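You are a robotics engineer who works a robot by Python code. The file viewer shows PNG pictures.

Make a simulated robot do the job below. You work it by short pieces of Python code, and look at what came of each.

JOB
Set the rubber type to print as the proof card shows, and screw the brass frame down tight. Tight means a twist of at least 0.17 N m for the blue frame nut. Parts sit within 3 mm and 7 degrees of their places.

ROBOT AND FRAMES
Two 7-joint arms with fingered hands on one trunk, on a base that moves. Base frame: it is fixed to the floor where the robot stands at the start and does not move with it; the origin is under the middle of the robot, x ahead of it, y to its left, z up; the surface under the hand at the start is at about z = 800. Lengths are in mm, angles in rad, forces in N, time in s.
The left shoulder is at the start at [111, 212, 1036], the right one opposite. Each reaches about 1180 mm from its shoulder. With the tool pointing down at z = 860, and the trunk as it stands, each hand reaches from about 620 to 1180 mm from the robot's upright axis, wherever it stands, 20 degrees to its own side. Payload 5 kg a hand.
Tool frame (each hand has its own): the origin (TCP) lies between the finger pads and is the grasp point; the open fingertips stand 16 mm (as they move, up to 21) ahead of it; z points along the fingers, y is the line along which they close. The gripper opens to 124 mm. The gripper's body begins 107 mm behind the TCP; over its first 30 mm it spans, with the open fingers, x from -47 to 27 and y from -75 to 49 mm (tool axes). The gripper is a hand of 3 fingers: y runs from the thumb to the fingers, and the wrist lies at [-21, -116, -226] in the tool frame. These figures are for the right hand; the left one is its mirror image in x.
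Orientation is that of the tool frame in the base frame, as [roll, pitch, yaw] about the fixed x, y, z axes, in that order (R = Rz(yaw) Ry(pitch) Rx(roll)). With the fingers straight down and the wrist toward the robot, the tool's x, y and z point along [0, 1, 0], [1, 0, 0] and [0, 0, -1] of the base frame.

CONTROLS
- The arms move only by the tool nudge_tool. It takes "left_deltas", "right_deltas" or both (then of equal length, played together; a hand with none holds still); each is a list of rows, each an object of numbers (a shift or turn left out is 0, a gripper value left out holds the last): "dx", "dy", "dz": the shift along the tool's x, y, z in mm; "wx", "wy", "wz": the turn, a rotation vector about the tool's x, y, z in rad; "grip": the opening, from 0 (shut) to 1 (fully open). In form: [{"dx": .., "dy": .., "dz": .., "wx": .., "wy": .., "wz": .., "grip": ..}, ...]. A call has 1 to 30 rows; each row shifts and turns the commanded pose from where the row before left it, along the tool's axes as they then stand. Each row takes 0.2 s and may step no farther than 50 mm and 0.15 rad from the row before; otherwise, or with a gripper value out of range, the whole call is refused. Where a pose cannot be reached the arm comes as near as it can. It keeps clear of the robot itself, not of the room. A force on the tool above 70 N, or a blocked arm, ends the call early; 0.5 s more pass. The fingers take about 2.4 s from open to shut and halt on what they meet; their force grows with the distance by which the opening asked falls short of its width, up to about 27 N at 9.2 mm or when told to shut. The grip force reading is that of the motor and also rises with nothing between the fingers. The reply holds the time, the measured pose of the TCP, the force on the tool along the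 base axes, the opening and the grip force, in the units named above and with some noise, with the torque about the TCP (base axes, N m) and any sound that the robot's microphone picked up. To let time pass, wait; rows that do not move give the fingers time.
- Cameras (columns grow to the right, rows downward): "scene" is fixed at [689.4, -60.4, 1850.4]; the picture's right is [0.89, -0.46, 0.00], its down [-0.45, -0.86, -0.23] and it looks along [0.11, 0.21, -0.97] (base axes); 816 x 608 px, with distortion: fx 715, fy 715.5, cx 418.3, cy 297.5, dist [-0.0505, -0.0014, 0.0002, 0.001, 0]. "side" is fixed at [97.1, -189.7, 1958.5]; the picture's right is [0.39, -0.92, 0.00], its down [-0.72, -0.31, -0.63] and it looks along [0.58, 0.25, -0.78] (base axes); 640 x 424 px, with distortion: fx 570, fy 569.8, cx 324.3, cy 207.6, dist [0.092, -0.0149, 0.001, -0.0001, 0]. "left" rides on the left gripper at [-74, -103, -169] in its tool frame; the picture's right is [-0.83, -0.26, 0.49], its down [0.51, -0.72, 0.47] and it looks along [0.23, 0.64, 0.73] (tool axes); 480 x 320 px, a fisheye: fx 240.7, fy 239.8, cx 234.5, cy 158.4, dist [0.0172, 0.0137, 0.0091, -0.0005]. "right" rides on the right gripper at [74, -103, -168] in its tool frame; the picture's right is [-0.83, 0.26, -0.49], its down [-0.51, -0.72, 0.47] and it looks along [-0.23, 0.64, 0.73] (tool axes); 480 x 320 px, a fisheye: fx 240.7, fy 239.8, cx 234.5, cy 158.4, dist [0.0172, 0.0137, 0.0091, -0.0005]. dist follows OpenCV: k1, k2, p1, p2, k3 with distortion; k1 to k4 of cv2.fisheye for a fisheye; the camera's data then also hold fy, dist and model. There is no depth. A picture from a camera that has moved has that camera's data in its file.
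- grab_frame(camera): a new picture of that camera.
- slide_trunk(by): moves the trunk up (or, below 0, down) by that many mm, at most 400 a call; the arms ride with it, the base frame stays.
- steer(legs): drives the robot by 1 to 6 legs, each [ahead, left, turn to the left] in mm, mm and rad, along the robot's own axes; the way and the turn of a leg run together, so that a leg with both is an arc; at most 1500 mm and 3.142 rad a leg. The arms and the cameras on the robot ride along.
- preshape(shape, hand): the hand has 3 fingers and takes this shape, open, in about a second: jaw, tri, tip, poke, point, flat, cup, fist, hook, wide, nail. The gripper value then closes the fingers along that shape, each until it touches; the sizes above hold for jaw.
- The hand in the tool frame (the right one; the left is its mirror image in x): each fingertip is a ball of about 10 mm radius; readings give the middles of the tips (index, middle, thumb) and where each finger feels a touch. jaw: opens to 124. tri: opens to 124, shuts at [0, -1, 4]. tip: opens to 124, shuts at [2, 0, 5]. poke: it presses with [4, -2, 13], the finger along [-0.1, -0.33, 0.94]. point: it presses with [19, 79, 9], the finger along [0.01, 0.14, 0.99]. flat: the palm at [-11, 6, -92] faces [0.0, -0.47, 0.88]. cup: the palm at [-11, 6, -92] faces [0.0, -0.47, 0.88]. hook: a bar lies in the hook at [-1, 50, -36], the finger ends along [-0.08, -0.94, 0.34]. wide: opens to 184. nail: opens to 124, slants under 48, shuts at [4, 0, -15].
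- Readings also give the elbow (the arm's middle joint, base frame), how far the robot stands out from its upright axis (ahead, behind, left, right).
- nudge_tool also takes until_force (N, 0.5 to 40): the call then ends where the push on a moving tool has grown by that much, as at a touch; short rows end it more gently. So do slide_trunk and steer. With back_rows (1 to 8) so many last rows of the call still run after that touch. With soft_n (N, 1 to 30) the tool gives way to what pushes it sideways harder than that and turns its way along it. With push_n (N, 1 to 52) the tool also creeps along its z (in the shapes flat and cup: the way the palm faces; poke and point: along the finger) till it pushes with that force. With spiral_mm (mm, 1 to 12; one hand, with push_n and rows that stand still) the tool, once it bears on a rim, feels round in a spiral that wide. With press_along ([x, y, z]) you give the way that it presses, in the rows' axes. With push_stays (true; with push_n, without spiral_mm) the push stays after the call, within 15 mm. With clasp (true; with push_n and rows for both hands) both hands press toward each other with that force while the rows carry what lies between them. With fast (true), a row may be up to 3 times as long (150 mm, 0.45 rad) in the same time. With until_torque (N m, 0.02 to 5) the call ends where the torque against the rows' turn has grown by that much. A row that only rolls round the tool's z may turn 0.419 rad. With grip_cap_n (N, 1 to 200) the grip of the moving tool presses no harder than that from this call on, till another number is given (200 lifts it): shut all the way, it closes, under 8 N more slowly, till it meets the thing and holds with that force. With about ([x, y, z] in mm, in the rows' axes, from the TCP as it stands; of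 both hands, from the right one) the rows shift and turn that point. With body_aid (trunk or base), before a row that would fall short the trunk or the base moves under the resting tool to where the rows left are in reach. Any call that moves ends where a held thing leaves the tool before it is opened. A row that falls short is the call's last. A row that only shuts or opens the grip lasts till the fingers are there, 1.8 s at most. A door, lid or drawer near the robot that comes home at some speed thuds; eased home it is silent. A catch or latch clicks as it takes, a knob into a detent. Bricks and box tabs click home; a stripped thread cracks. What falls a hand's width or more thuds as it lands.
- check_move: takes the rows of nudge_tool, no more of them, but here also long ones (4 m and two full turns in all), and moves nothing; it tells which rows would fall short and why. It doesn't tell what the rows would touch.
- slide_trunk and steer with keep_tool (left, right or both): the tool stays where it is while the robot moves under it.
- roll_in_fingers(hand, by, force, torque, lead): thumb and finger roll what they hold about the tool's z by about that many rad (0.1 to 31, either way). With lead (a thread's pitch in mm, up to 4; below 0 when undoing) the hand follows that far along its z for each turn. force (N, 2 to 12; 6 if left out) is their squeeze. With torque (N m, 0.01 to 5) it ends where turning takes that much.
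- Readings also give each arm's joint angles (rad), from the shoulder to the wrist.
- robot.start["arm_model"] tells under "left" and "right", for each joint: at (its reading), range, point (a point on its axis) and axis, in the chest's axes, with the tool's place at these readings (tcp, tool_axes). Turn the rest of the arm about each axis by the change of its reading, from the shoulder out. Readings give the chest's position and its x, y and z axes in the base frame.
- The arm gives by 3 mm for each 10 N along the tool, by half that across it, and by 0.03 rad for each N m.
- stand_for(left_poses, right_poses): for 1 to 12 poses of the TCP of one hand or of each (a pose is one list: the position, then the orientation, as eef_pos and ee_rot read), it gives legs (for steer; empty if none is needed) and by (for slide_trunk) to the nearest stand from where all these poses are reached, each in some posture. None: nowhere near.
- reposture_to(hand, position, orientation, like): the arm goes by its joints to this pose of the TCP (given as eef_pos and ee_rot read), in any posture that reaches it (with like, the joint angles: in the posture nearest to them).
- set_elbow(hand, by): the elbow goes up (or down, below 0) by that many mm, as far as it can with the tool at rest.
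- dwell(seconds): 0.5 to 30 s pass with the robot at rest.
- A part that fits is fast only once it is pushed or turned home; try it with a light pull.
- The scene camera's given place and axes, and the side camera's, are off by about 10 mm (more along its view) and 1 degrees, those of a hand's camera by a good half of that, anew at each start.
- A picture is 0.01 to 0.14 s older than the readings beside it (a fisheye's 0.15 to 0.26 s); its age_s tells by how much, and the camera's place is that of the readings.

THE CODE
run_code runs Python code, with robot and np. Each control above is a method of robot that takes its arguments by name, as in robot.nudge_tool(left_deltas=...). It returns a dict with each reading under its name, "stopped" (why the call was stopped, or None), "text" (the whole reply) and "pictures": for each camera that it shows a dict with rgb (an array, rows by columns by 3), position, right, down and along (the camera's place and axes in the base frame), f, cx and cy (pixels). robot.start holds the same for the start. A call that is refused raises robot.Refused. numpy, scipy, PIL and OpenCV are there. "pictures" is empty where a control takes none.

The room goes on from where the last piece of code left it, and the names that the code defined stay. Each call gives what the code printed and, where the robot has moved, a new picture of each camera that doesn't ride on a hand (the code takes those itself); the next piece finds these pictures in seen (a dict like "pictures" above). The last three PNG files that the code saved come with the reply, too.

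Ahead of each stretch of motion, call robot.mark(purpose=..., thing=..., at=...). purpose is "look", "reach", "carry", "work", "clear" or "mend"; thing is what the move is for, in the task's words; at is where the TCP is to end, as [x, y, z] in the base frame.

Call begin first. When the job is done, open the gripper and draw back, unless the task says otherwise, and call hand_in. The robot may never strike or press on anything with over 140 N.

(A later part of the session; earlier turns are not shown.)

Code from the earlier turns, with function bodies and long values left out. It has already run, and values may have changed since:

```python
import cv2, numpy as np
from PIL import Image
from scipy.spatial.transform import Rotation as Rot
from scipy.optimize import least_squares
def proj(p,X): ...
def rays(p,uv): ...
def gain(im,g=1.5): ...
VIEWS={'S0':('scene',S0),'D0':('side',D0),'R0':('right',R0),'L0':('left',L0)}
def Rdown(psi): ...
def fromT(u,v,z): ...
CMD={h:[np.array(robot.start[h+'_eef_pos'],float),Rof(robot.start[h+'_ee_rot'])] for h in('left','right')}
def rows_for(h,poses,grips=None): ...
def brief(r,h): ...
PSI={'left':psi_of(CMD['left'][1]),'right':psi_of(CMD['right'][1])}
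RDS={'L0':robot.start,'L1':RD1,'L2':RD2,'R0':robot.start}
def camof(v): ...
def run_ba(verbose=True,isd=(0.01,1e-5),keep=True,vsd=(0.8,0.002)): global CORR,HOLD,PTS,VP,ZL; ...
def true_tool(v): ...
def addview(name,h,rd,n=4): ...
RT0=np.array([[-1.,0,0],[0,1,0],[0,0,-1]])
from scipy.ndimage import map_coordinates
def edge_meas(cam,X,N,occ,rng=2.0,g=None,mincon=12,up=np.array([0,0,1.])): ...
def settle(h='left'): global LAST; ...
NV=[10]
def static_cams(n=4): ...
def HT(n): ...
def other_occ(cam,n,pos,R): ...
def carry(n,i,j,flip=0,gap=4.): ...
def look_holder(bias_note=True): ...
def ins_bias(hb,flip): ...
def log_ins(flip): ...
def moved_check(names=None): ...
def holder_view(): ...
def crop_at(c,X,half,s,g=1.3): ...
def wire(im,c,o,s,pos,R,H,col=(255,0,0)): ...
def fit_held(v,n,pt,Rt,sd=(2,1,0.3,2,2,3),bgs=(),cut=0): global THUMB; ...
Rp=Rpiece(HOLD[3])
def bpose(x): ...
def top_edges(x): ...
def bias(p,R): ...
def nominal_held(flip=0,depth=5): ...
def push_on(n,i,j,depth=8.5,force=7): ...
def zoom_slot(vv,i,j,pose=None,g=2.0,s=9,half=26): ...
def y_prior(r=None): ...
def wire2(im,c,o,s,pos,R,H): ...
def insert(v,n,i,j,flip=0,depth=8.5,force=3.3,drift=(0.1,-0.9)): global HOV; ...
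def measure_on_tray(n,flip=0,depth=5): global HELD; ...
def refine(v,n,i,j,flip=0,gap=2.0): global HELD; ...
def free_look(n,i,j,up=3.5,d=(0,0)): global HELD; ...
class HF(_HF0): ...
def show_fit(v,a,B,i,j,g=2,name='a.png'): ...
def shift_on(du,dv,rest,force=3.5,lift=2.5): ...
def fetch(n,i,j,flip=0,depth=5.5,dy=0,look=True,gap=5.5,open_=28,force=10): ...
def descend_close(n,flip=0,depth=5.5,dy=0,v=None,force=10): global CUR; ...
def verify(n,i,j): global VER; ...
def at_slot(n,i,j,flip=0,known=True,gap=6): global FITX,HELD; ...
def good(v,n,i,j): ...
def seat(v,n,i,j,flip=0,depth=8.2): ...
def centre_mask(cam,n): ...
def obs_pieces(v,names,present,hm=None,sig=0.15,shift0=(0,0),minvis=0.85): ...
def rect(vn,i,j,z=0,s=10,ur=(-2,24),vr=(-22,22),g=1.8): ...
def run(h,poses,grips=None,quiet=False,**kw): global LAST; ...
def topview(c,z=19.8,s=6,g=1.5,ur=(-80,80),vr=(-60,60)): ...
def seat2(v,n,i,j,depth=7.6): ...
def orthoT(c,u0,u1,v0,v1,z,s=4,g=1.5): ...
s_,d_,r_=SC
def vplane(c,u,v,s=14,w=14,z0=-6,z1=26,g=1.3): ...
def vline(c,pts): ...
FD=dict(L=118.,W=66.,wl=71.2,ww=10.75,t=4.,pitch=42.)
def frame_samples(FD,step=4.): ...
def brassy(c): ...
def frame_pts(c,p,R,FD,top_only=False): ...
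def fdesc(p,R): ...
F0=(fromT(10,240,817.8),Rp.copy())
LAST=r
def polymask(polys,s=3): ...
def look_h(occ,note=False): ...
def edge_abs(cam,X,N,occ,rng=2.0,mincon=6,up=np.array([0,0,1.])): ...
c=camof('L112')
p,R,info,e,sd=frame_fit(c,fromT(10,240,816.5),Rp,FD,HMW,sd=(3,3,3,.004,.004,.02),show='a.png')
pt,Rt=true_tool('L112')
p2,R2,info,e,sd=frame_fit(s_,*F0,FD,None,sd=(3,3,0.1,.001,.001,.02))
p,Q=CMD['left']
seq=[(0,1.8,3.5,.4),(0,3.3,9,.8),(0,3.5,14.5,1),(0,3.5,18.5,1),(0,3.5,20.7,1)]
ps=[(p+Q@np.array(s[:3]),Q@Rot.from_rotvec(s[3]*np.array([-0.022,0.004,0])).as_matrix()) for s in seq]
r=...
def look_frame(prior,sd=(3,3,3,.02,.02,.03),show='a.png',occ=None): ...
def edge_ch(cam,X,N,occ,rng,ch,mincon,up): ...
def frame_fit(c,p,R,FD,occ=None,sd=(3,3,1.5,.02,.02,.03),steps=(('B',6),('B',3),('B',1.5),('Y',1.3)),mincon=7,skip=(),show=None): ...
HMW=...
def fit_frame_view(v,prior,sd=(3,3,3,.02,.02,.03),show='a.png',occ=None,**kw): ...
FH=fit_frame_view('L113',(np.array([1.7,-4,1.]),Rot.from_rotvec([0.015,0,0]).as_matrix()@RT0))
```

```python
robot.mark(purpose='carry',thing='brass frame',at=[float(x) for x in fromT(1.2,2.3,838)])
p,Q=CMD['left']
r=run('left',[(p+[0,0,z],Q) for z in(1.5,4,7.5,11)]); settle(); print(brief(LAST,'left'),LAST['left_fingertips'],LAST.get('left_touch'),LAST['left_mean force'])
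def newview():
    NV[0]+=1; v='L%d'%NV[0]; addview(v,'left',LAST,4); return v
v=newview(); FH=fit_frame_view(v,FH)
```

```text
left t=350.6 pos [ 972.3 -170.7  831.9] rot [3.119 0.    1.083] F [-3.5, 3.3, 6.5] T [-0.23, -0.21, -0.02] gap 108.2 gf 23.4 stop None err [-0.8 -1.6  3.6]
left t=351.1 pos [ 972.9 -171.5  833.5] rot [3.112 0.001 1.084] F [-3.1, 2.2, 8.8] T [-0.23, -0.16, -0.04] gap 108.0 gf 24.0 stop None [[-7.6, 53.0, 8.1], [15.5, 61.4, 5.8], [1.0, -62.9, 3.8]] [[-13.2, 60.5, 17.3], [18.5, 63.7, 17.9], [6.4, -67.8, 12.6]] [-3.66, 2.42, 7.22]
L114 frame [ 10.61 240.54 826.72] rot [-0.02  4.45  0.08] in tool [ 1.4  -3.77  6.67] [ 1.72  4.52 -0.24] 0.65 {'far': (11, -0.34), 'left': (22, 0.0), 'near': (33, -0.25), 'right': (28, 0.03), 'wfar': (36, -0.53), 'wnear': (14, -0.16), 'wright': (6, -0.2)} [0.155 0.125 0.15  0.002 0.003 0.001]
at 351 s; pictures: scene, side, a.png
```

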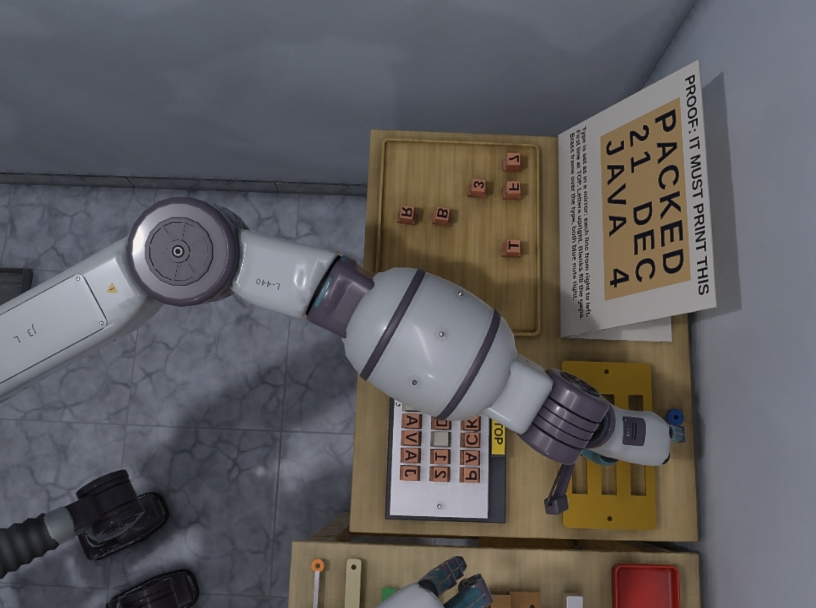

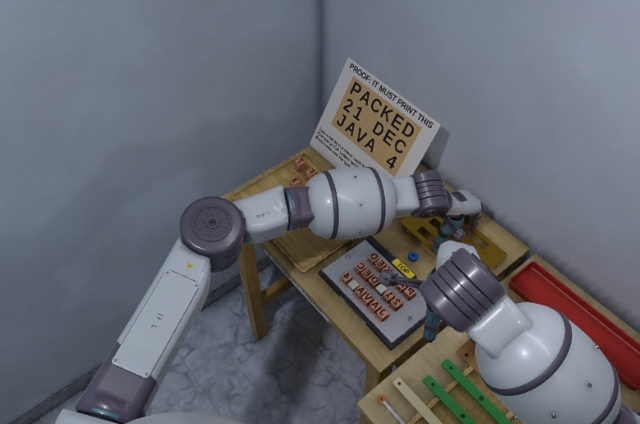

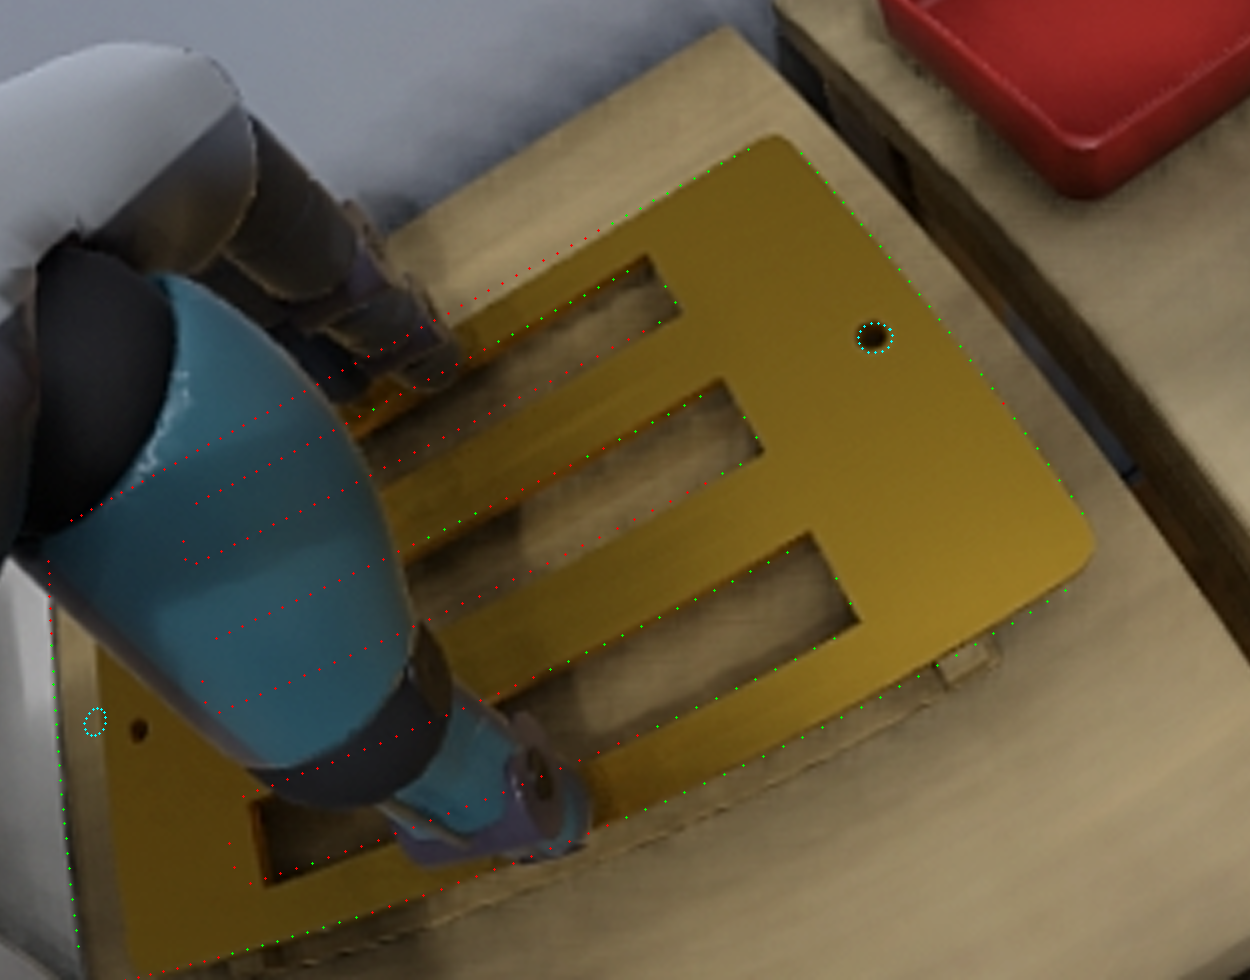

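```python
def sideview(v,x,y0,y1,z0,z1,s=7,g=2.2):
    c=camof(v); p,R=true_tool(v); Y,Z=np.meshgrid(np.arange(y0,y1,1/s),np.arange(z0,z1,1/s))
    q=proj(c,p+np.stack([np.full_like(Y,x),Y,Z],-1).reshape(-1,3)@R.T).reshape(*Y.shape,2).astype(np.float32)
    im=gain(cv2.remap(c['rgb'],q[...,0],q[...,1],cv2.INTER_CUBIC),g).copy()
    for t in RDS[v]['left_fingertips']: cv2.circle(im,(int((t[1]-y0)*s),int((t[2]-z0)*s)),4,(0,255,0),-1)
    return im
Image.fromarray(np.hstack([sideview(k,-14,20,110,-80,25,5) for k in('L112','L113','L114')])).save('a.png')
Image.fromarray(np.hstack([cv2.resize(gain(VIEWS[k][1]['rgb'][80:190,160:250],2.2),None,fx=5,fy=5,interpolation=cv2.INTER_CUBIC) for k in('L112','L113','L114')])).save('b.png')
SC=static_cams(6); p=true_tool('L114')[0]
Image.fromarray(np.hstack([crop_at(SC[1],p+[0,0,40],50,6,1.6)[0],crop_at(SC[2],p+[0,0,40],50,6,1.6)[0]])).save('c.png')
fit_frame_view('L114',(np.array([1.2,-4,15.3]),Rot.from_rotvec([0.03,0,0]).as_matrix()@RT0),show=None)
```

```text
L114 frame [ 10.21 242.04 817.94] rot [0.26 0.18 0.02] in tool [ 1.82 -2.54 15.49] [ 1.43  0.24 -0.24] 0.45 {'far': (25, -0.04), 'left': (11, 0.17), 'near': (32, -0.77), 'right': (28, -0.03), 'wfar': (42, -0.43), 'wleft': (1, -0.52), 'wnear': (30, -0.1), 'wright': (6, -0.14)} [0.143 0.117 0.22  0.003 0.003 0.001]
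at 351 s; pictures: a.png, b.png, c.png
```

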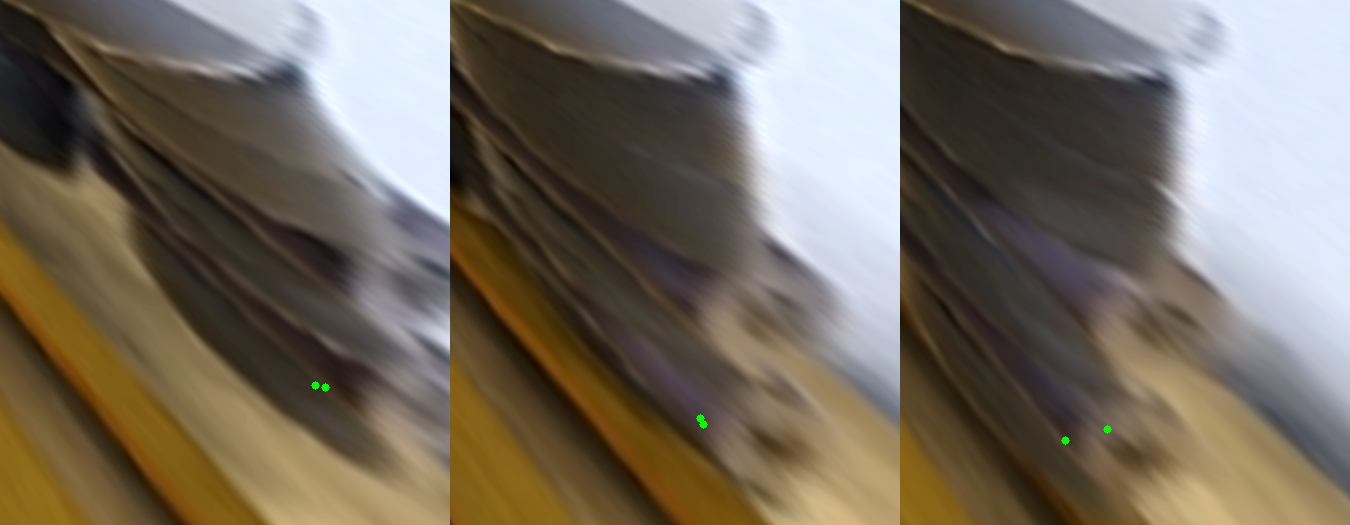

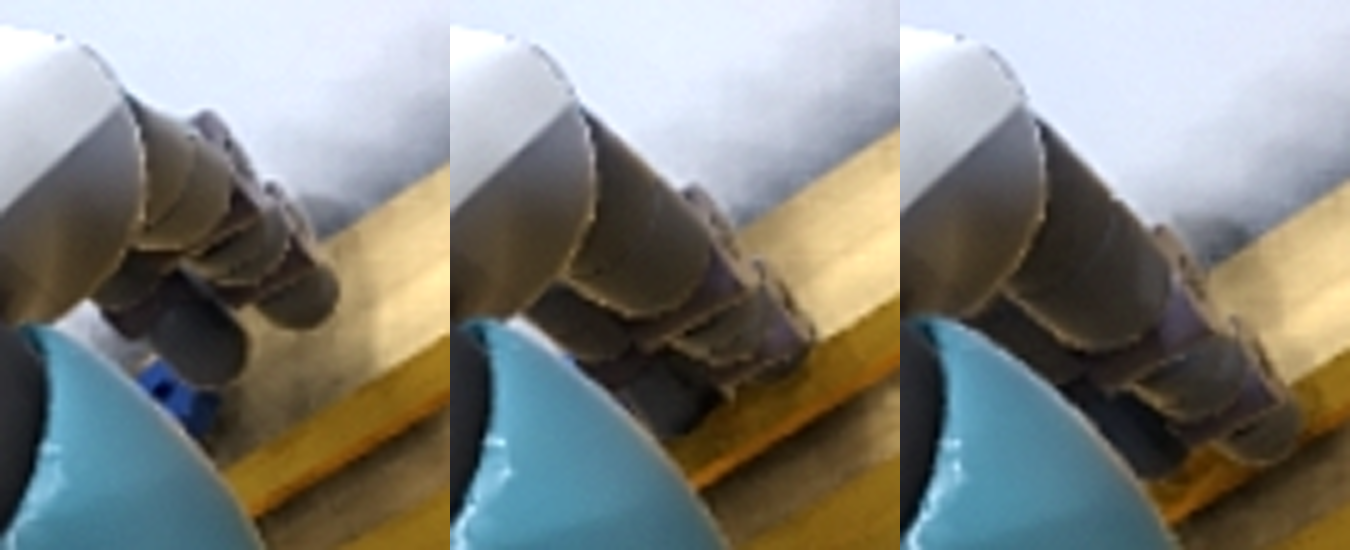

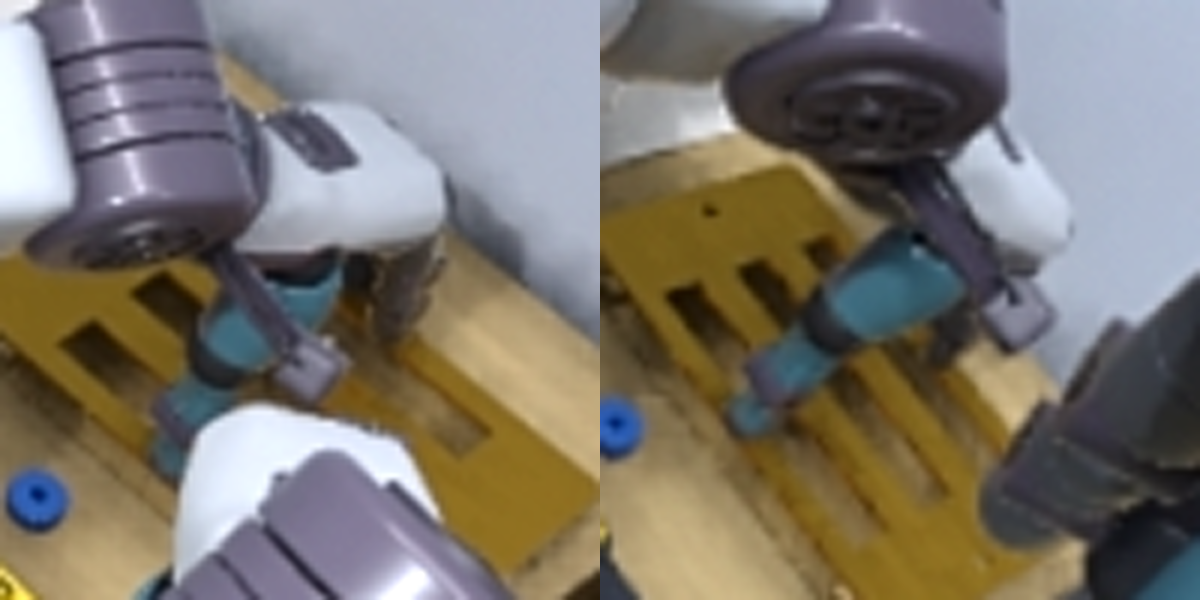

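```python
robot.mark(purpose='mend',thing='brass frame',at=[float(x) for x in CMD['left'][0]-[0,0,15]])
p,Q=CMD['left']; Q2=Q@Rot.from_rotvec([-0.012,0,0]).as_matrix()
r=run('left',[(p+[0,0,4],Q),(p+[0,0,4],Q)],[0.80,None],quiet=True); print(r['left_fingertips'],r['left_finger_gap'])
if r['left_finger_gap']<140:
    r=run('left',[tuple(CMD['left'])],[0.80],quiet=True); print(r['left_fingertips'],r['left_finger_gap'])
d=Rp@[0,-0.8,0]
r=run('left',[(p+d+[0,0,z],Q2) for z in(1,-4,-8.5,-12,-14.3)],until_force=4); settle(); print(LAST['left_fingertips'],LAST.get('left_touch'),LAST['left_mean force'])
v=newview(); FH=fit_frame_view(v,(np.array([1.2,-1.5,-2.5]),Rot.from_rotvec([0.034,0,0]).as_matrix()@RT0))
```

```text
[[-7.5, 82.0, -1.8], [14.8, 81.4, -1.8], [0.1, -85.1, -5.1]] 147.9
left t=353.3 pos [ 970.8 -171.3  812.1] rot [ 3.109 -0.001  1.085] F [1.0, -0.1, -1.0] T [0.0, 0.04, 0.01] gap 147.4 gf 0.1 stop None err [-1.6 -2.5 -1.9]
[[-7.6, 82.8, -3.6], [15.1, 83.6, -1.5], [0.1, -84.0, -4.8]] None [0.0, 0.13, 0.22]
L115 frame [ 10.55 245.23 816.19] rot [ 0.38  0.13 -0.31] in tool [ 2.14  3.15 -3.89] [1.48 0.07 0.15] 0.37 {'far': (21, 0.01), 'left': (16, -0.02), 'near': (29, 0.03), 'right': (29, -0.0), 'wfar': (31, -0.36), 'wleft': (2, -0.78), 'wnear': (35, -0.1), 'wright': (6, 0.04)} [0.133 0.125 0.171 0.003 0.002 0.001]
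at 354 s; pictures: scene, side, a.png
```

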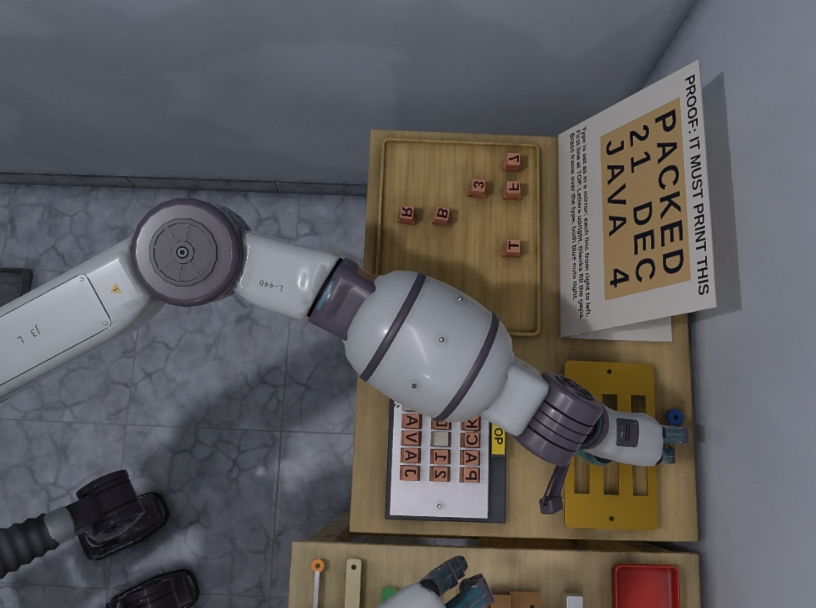

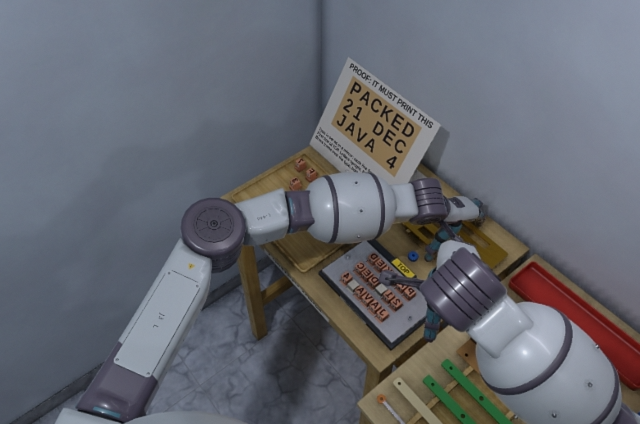

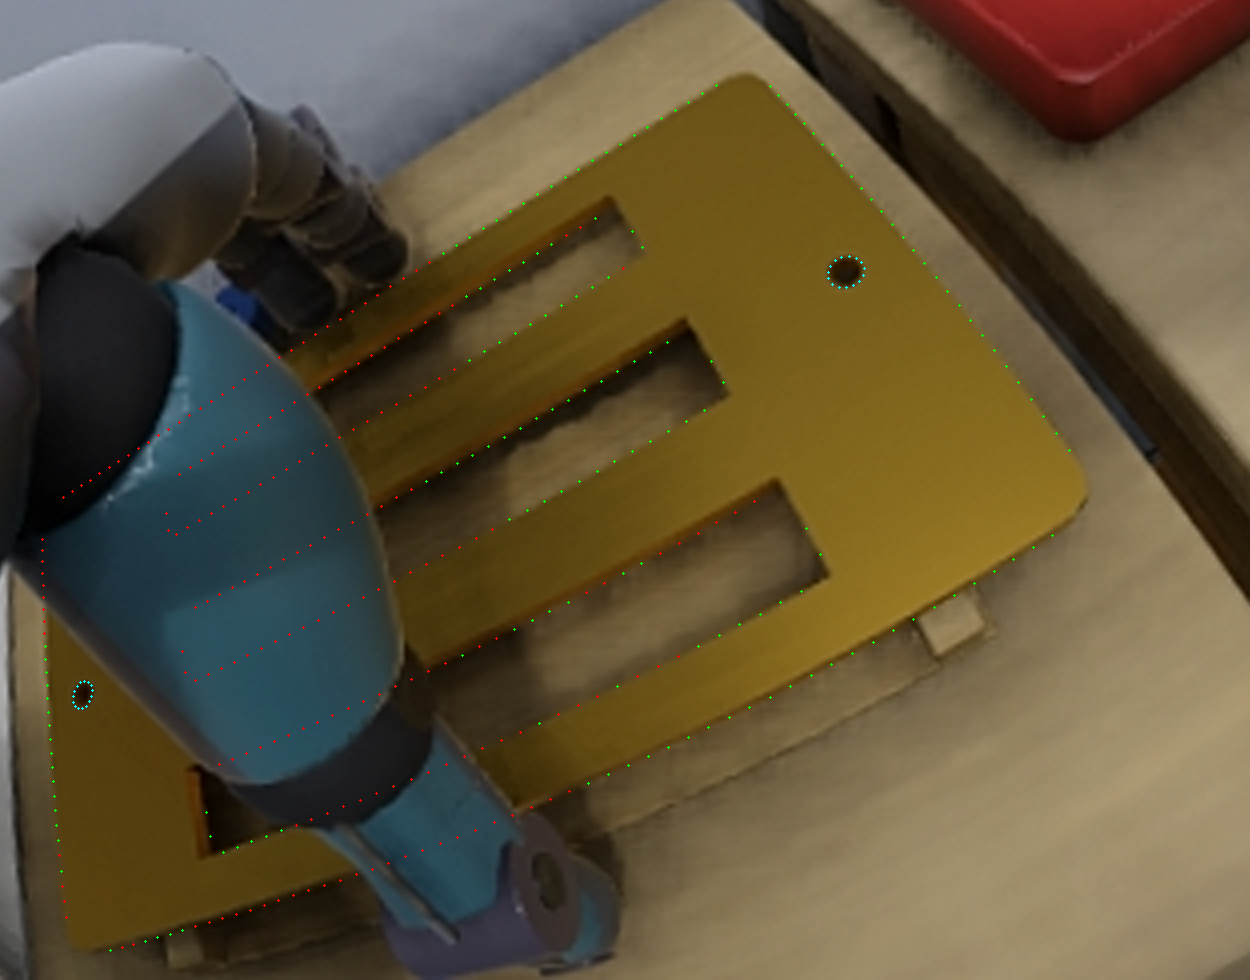

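```python
p,Q=CMD['left']; p=p+Rp@[-0.4,3.4,0.5]
r=run('left',[(p,Q)],quiet=True)
r=run('left',[(p,Q)],[0.0],grip_cap_n=18); print(r['left_fingertips'],r.get('left_touch'))
settle(); print(brief(LAST,'left'),LAST['left_fingertips'],LAST.get('left_touch'),LAST['left_mean force'])
v=newview(); FH=fit_frame_view(v,(np.array([1.7,-0.5,-2.5]),FH[1]))
```

```text
left t=355.6 pos [ 974.9 -170.8  815.5] rot [ 3.114 -0.001  1.086] F [-1.0, 0.7, 2.9] T [0.08, 0.15, 0.03] gap 123.3 gf 17.7 stop None err [-0.7 -0.8  1. ]
[[-8.7, 73.1, 2.9], [14.8, 71.4, 4.5], [-0.6, -77.5, -1.1]] [[-9.2, 64.2, -0.8], [15.1, 63.2, 2.7], [-0.3, -68.4, -4.0]]
left t=356.1 pos [ 973.8 -172.5  816.2] rot [ 3.108 -0.001  1.086] F [-0.1, 0.0, 5.2] T [-0.09, -0.05, 0.06] gap 125.4 gf 18.2 stop None [[-8.7, 73.1, 2.9], [14.8, 71.6, 5.2], [1.0, -77.2, -0.1]] [[-8.8, 63.7, 0.2], [14.4, 63.8, 4.2], [-0.3, -68.5, -3.3]] [-0.83, 0.7, 4.05]
L116 frame [ 11.14 245.04 816.72] rot [ 0.31  0.05 -0.49] in tool [ 1.35 -0.32 -0.53] [ 1.61 -0.01  0.38] 0.28 {'far': (22, -0.0), 'left': (15, -0.02), 'near': (31, 0.09), 'right': (29, -0.02), 'wfar': (35, -0.4), 'wleft': (2, -0.58), 'wnear': (33, -0.09), 'wright': (6, -0.08)} [0.13  0.11  0.171 0.003 0.002 0.001]
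at 356 s; pictures: scene, side, a.png
```

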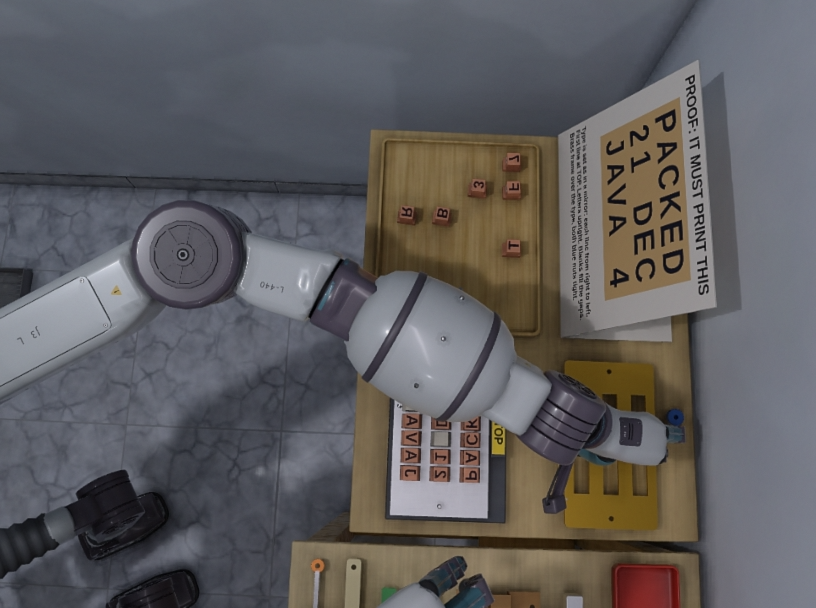

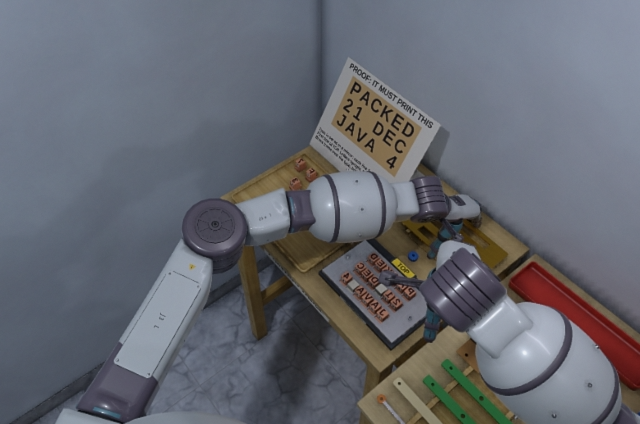

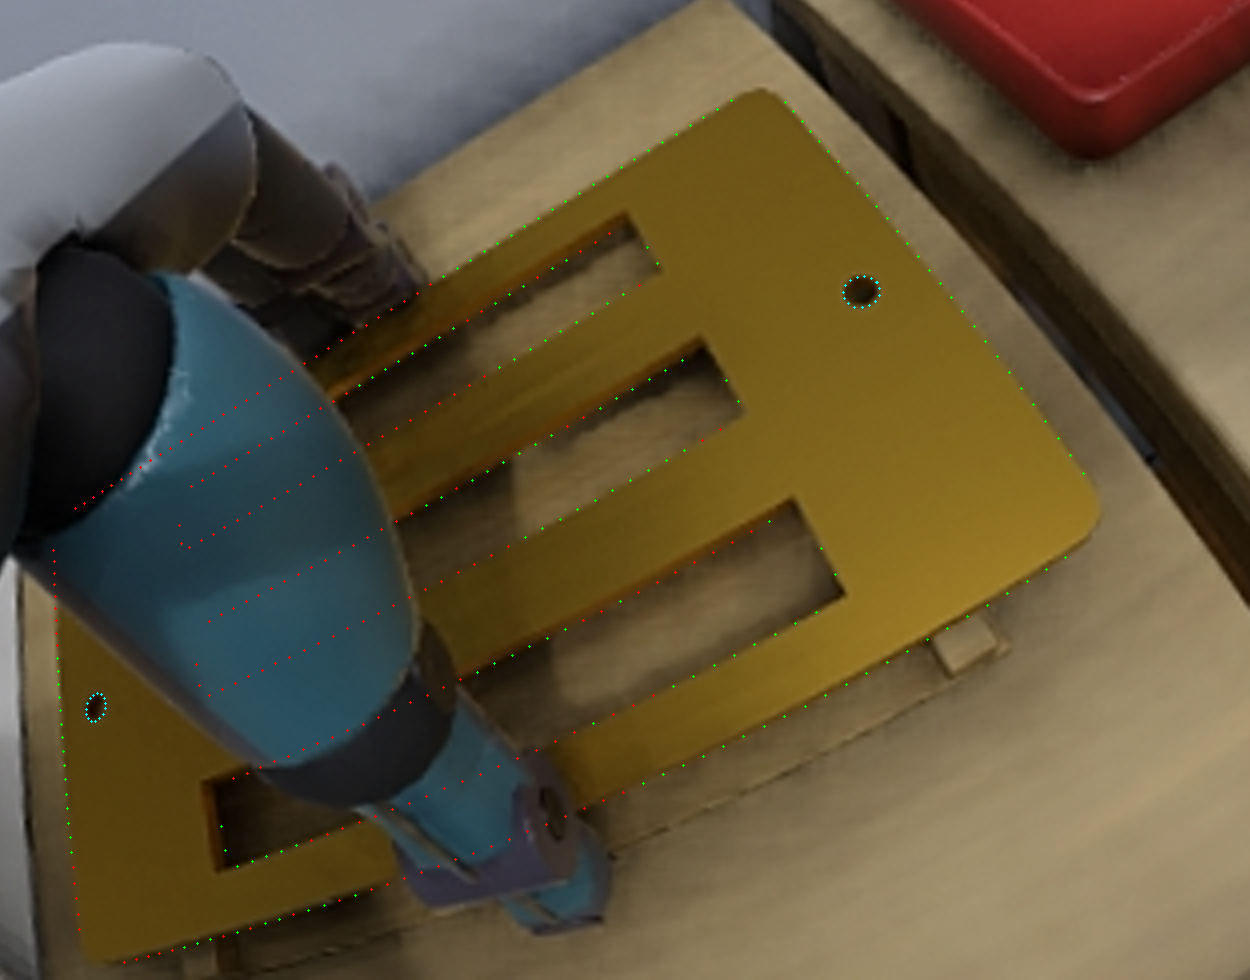

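```python
robot.mark(purpose='carry',thing='brass frame',at=[float(x) for x in fromT(1.2,2.3,838)])
def st(r): return 'F %s T %s gap %.1f gf %.1f tips %s touch %s'%(r.get('left_mean force',r['left_contact_force']),r['left_torque'],r['left_finger_gap'],r['left_finger_force'],r['left_fingertips'],r.get('left_touch'))
p,Q=CMD['left']
r=run('left',[(p+[0,0,z],Q) for z in(1.5,3.2,5.0)],quiet=True); print(st(r))
v=newview(); FH=fit_frame_view(v,FH)
```

```text
F [-0.6, 0.3, 1.5] T [-0.07, 0.02, 0.02] gap 116.2 gf 18.4 tips [[-9.4, 70.3, 4.8], [15.2, 71.1, 4.4], [1.0, -77.2, -0.1]] touch [[-9.2, 62.1, 3.9], [14.8, 63.6, 5.2], [0.4, -69.5, 0.1]]
L117 frame [ 10.79 244.29 815.72] rot [ 0.13  0.14 -0.4 ] in tool [ 1.27 -1.75  3.13] [1.68 0.08 0.29] 0.39 {'far': (22, 0.04), 'left': (16, 0.02), 'near': (26, 0.04), 'right': (29, -0.01), 'wfar': (32, -0.42), 'wleft': (2, -0.76), 'wnear': (35, -0.08), 'wright': (6, -0.02)} [0.131 0.114 0.178 0.003 0.002 0.001]
at 357 s; pictures: scene, side, a.png
```

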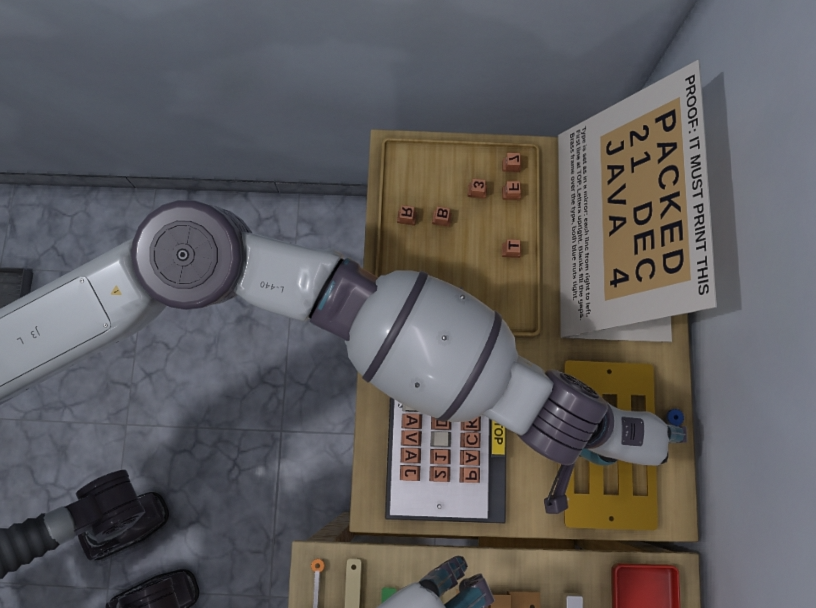

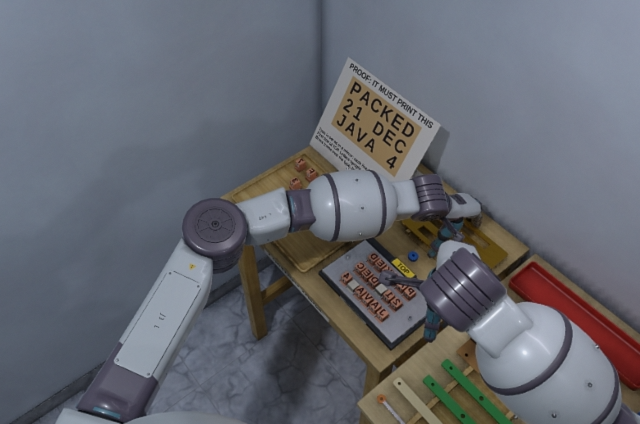

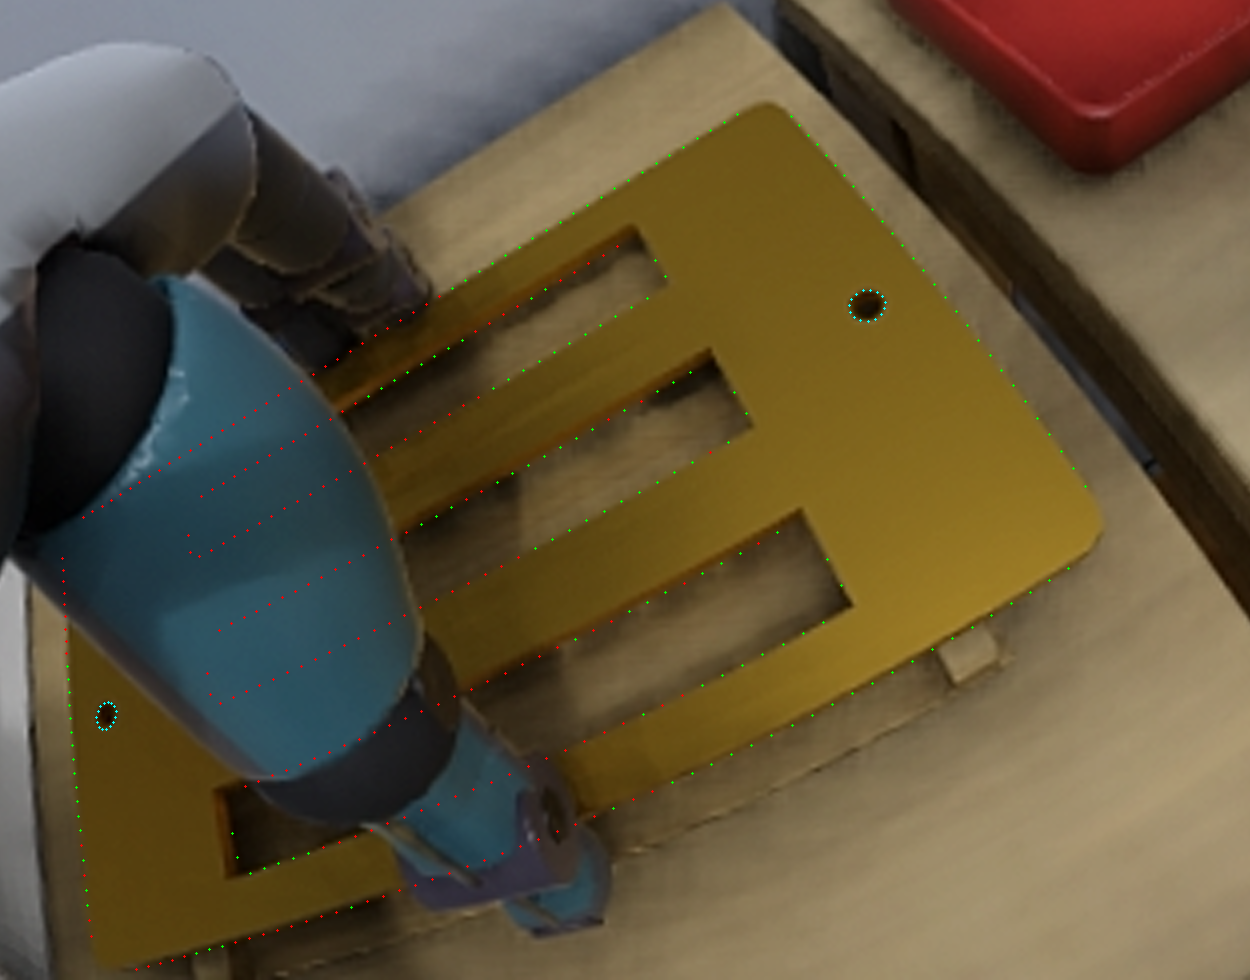

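```python
def on_x(v,px,x):
    c=camof(v); p,R=true_tool(v); d=R.T@rays(c,np.array([px],float))[0]; o=R.T@(c['position']-p); return o+d*(x-o[0])/d[0]
f4=lambda X,Y:((X+500+.5)/4-.5,(Y+300+.5)/4-.5)
for v,px in (('L115',(546,880)),('L113',(553,838)),('L116',(551,813)),('L117',(553,815)),('L114',(538,775))):
    t=RDS[v]['left_fingertips'][2]
    print(v,t,RDS[v]['left_finger_gap'],[ (x,on_x(v,f4(*px),x)[1:].round(1)) for x in(-11,-13,-15)])
ims=[cv2.resize(gain(VIEWS[k][1]['rgb'][250:320,210:290],1.8),None,fx=5,fy=5,interpolation=cv2.INTER_CUBIC) for k in('L115','L116','L117')]
ims2=[cv2.resize(gain(VIEWS[k][1]['rgb'][95:175,165:245],2.6),None,fx=5,fy=5,interpolation=cv2.INTER_CUBIC) for k in('L115','L116','L117')]
Image.fromarray(np.vstack([np.hstack(ims),np.hstack(ims2)])).save('a.png')
SC=static_cams(6); p=true_tool('L117')[0]
Image.fromarray(np.hstack([crop_at(SC[1],p+[0,0,30],42,8,1.6)[0],crop_at(SC[2],p+[0,0,30],42,8,1.6)[0]])).save('c.png')
print(robot.start['text'][:3000])
```

```text
L115 [0.1, -84.0, -4.8] 147.4 [(-11, array([-80.8, -29.3])), (-13, array([-81.5, -34.2])), (-15, array([-82.2, -39.2]))]
L113 [0.4, -77.5, 0.0] 126.9 [(-11, array([-73.5, -20.6])), (-13, array([-74.4, -25.9])), (-15, array([-75.4, -31.2]))]
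L116 [1.0, -77.2, -0.1] 125.4 [(-11, array([-68.8, -17.7])), (-13, array([-70. , -23.1])), (-15, array([-71.1, -28.5]))]
L117 [1.0, -77.2, -0.1] 116.2 [(-11, array([-69.2, -17.1])), (-13, array([-70.3, -22.5])), (-15, array([-71.4, -27.9]))]
L114 [1.0, -62.9, 3.8] 108.0 [(-11, array([-61.8, -17.5])), (-13, array([-63.2, -22.9])), (-15, array([-64.5, -28.3]))]
t: 0.0
left_eef_pos: [547.2, 386.5, 1072.0]
left_ee_rot: [3.139, 0.0, 1.57]
left_contact_force: [-1.6, 0.0, 0.4]
left_torque: [-0.01, -0.03, -0.04]
left_finger_gap: 123.4
left_finger_force: 0.0
left_shape: jaw
left_fingertips: [[-10.1, 71.3, 3.9], [16.5, 71.3, 5.4], [-0.7, -71.9, 1.4]]
left_joint angles: [1.688, 1.288, -0.185, 2.26, 1.485, -1.887, 0.754]
left_elbow: [247.7, 670.8, 990.0]
right_eef_pos: [628.8, -190.8, 1093.7]
right_ee_rot: [3.141, 0.0, 1.57]
right_contact_force: [-0.5, -0.2, 0.5]
right_torque: [-0.01, -0.02, 0.0]
right_finger_gap: 123.5
right_finger_force: 0.0
right_shape: jaw
right_fingertips: [[8.4, 70.4, 4.1], [-16.4, 72.1, 5.6], [0.4, -71.7, 2.2]]
right_joint angles: [2.196, 0.846, -0.764, 2.176, -1.819, 2.009, -2.053]
right_elbow: [446.1, -555.6, 1041.9]
trunk travel left (down, up): [-225.0, 338.0]
robot x, y, heading: [-0.4, 0.5, 0.002]
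stands out: [724.0, 302.0, 762.0, 646.0]
chest position: [95.0, -0.4, 1048.6]
chest axes: [[0.7808, 0.0, -0.6248], [0.0, 1.0, 0.0], [0.6248, 0.0, 0.7808]]
at 357 s; pictures: a.png, c.png
```

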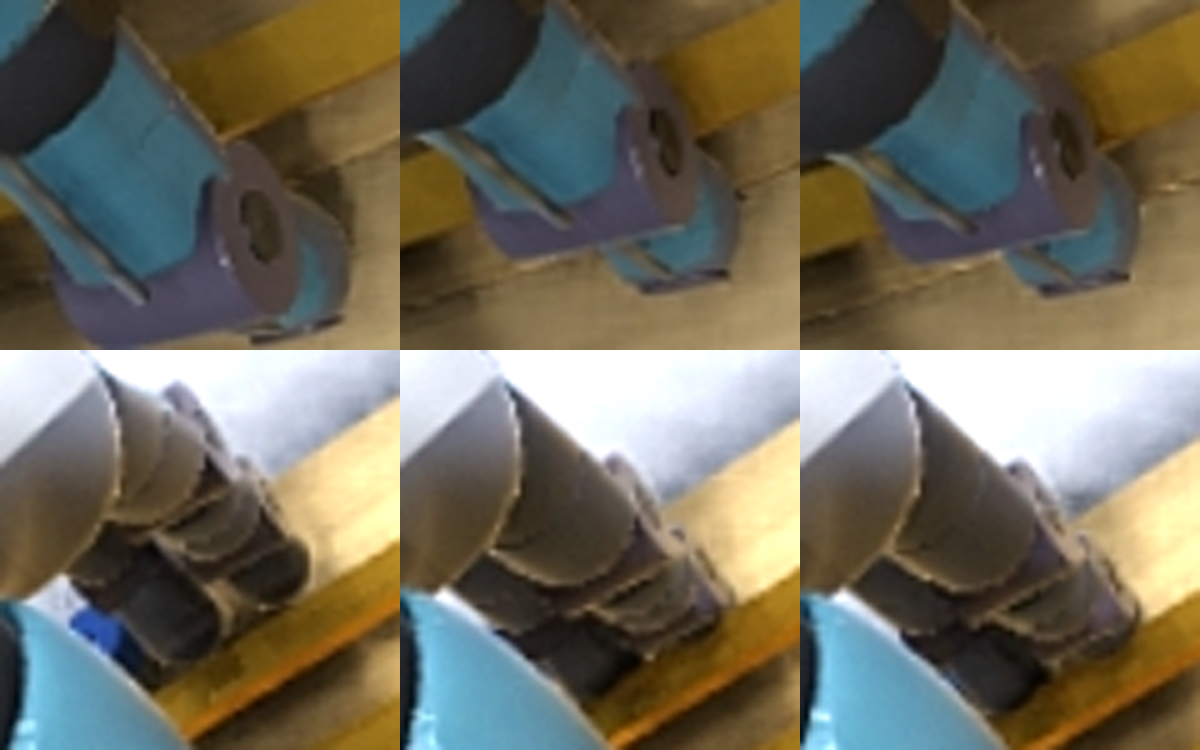

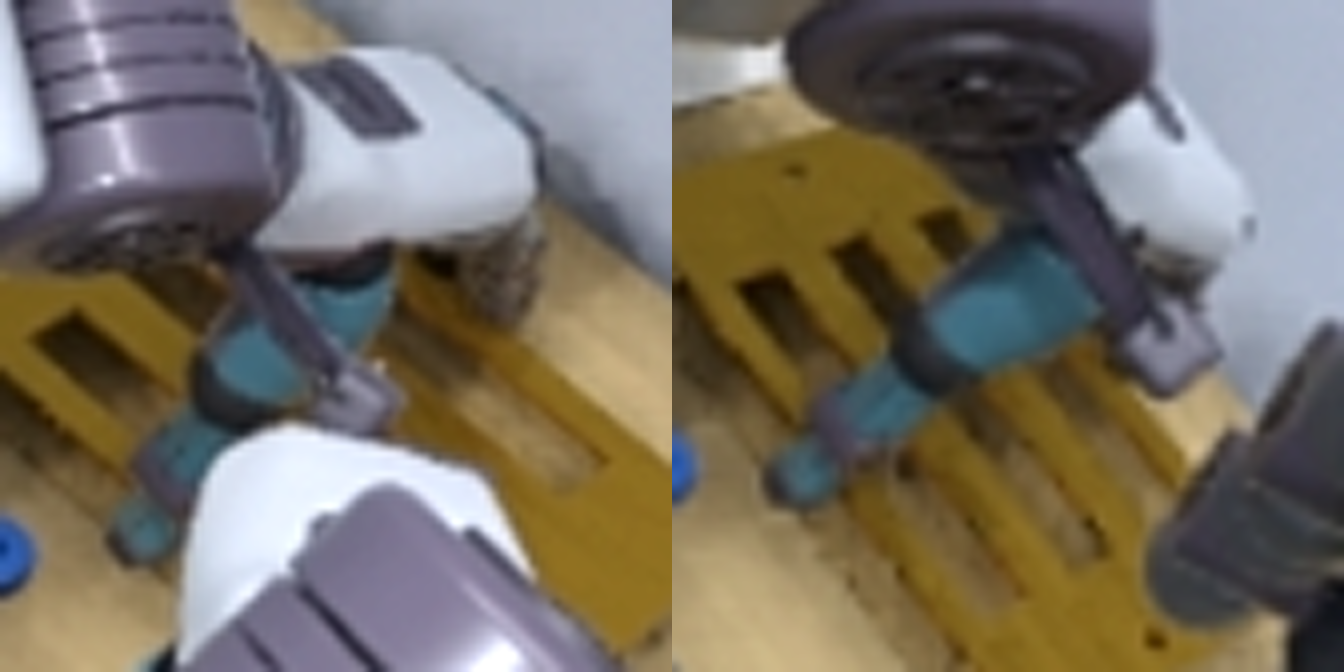

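```python
def gridT(im,u0,v1,s,step=20):
    for u in range(int(np.ceil(u0/step))*step,int(u0+im.shape[1]/s),step):
        x=int((u-u0)*s); im[::6,x]=(0,255,0); cv2.putText(im,str(u),(x+2,12),0,0.35,(255,255,0),1)
    for v in range(int(v1//step)*step,int(v1-im.shape[0]/s),-step):
        y=min(int((v1-v)*s),im.shape[0]-1); im[y,::6]=(0,255,0); cv2.putText(im,str(v),(2,y-2),0,0.35,(255,255,0),1)
    return im
Image.fromarray(np.hstack([gridT(orthoT(c,100,320,-120,380,815,2.2),100,380,2.2) for c in(SC[0],camof('L111'),SC[1])])).save('a.png')
c=camof('L97'); 
# card's right edge and the bar's top corners
ims=[cv2.resize(gain(SC[0]['rgb'][290:360,540:730],1.2),None,fx=5,fy=5,interpolation=cv2.INTER_CUBIC)]
for u,col in((-145,(0,255,0)),(-135,(255,0,0))):
    q=proj(SC[0],[fromT(u,178+134*t,800+230*t) for t in np.linspace(0,1,30)])
    for a in q: cv2.circle(ims[0],(int((a[0]-540+.5)*5),int((a[1]-290+.5)*5)),1,col,-1)
Image.fromarray(ims[0]).save('b.png')
print(CMD['right'],PSI['right'])
print(robot.check_move(right_deltas=rows_for('right',[(fromT(180,100,1000),Rdown(HOLD[3]/2)),(fromT(175,245,860),Rdown(HOLD[3])@Rot.from_rotvec([0,0.2,0]).as_matrix()),(fromT(168,245,818),Rdown(HOLD[3])@Rot.from_rotvec([0,0.2,0]).as_matrix()),(fromT(130,0,860),Rdown(HOLD[3])@Rot.from_rotvec([0,0.2,0]).as_matrix()),(fromT(130,0,825),Rdown(HOLD[3])@Rot.from_rotvec([0,0.2,0]).as_matrix())]))['text'])
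print((Rp.T@Rdown(HOLD[3])@Rot.from_rotvec([0,0.2,0]).as_matrix()).round(2))
```

```text
[array([ 628.8, -190.8, 1093.7]), array([[ 0.001,  1.   ,  0.001],
       [ 1.   , -0.001, -0.   ],
       [ 0.   ,  0.001, -1.   ]])] -0.0007963267948965954
every row is in reach
right fingertips at the last pose, as now bent (base frame): [[769.0, -187.0, 823.0], [759.0, -209.0, 817.0], [638.0, -129.0, 823.0]]
[[-0.98 -0.   -0.2 ]
 [ 0.    1.    0.  ]
 [ 0.2   0.   -0.98]]
at 357 s; pictures: scene, side, a.png, b.png
```

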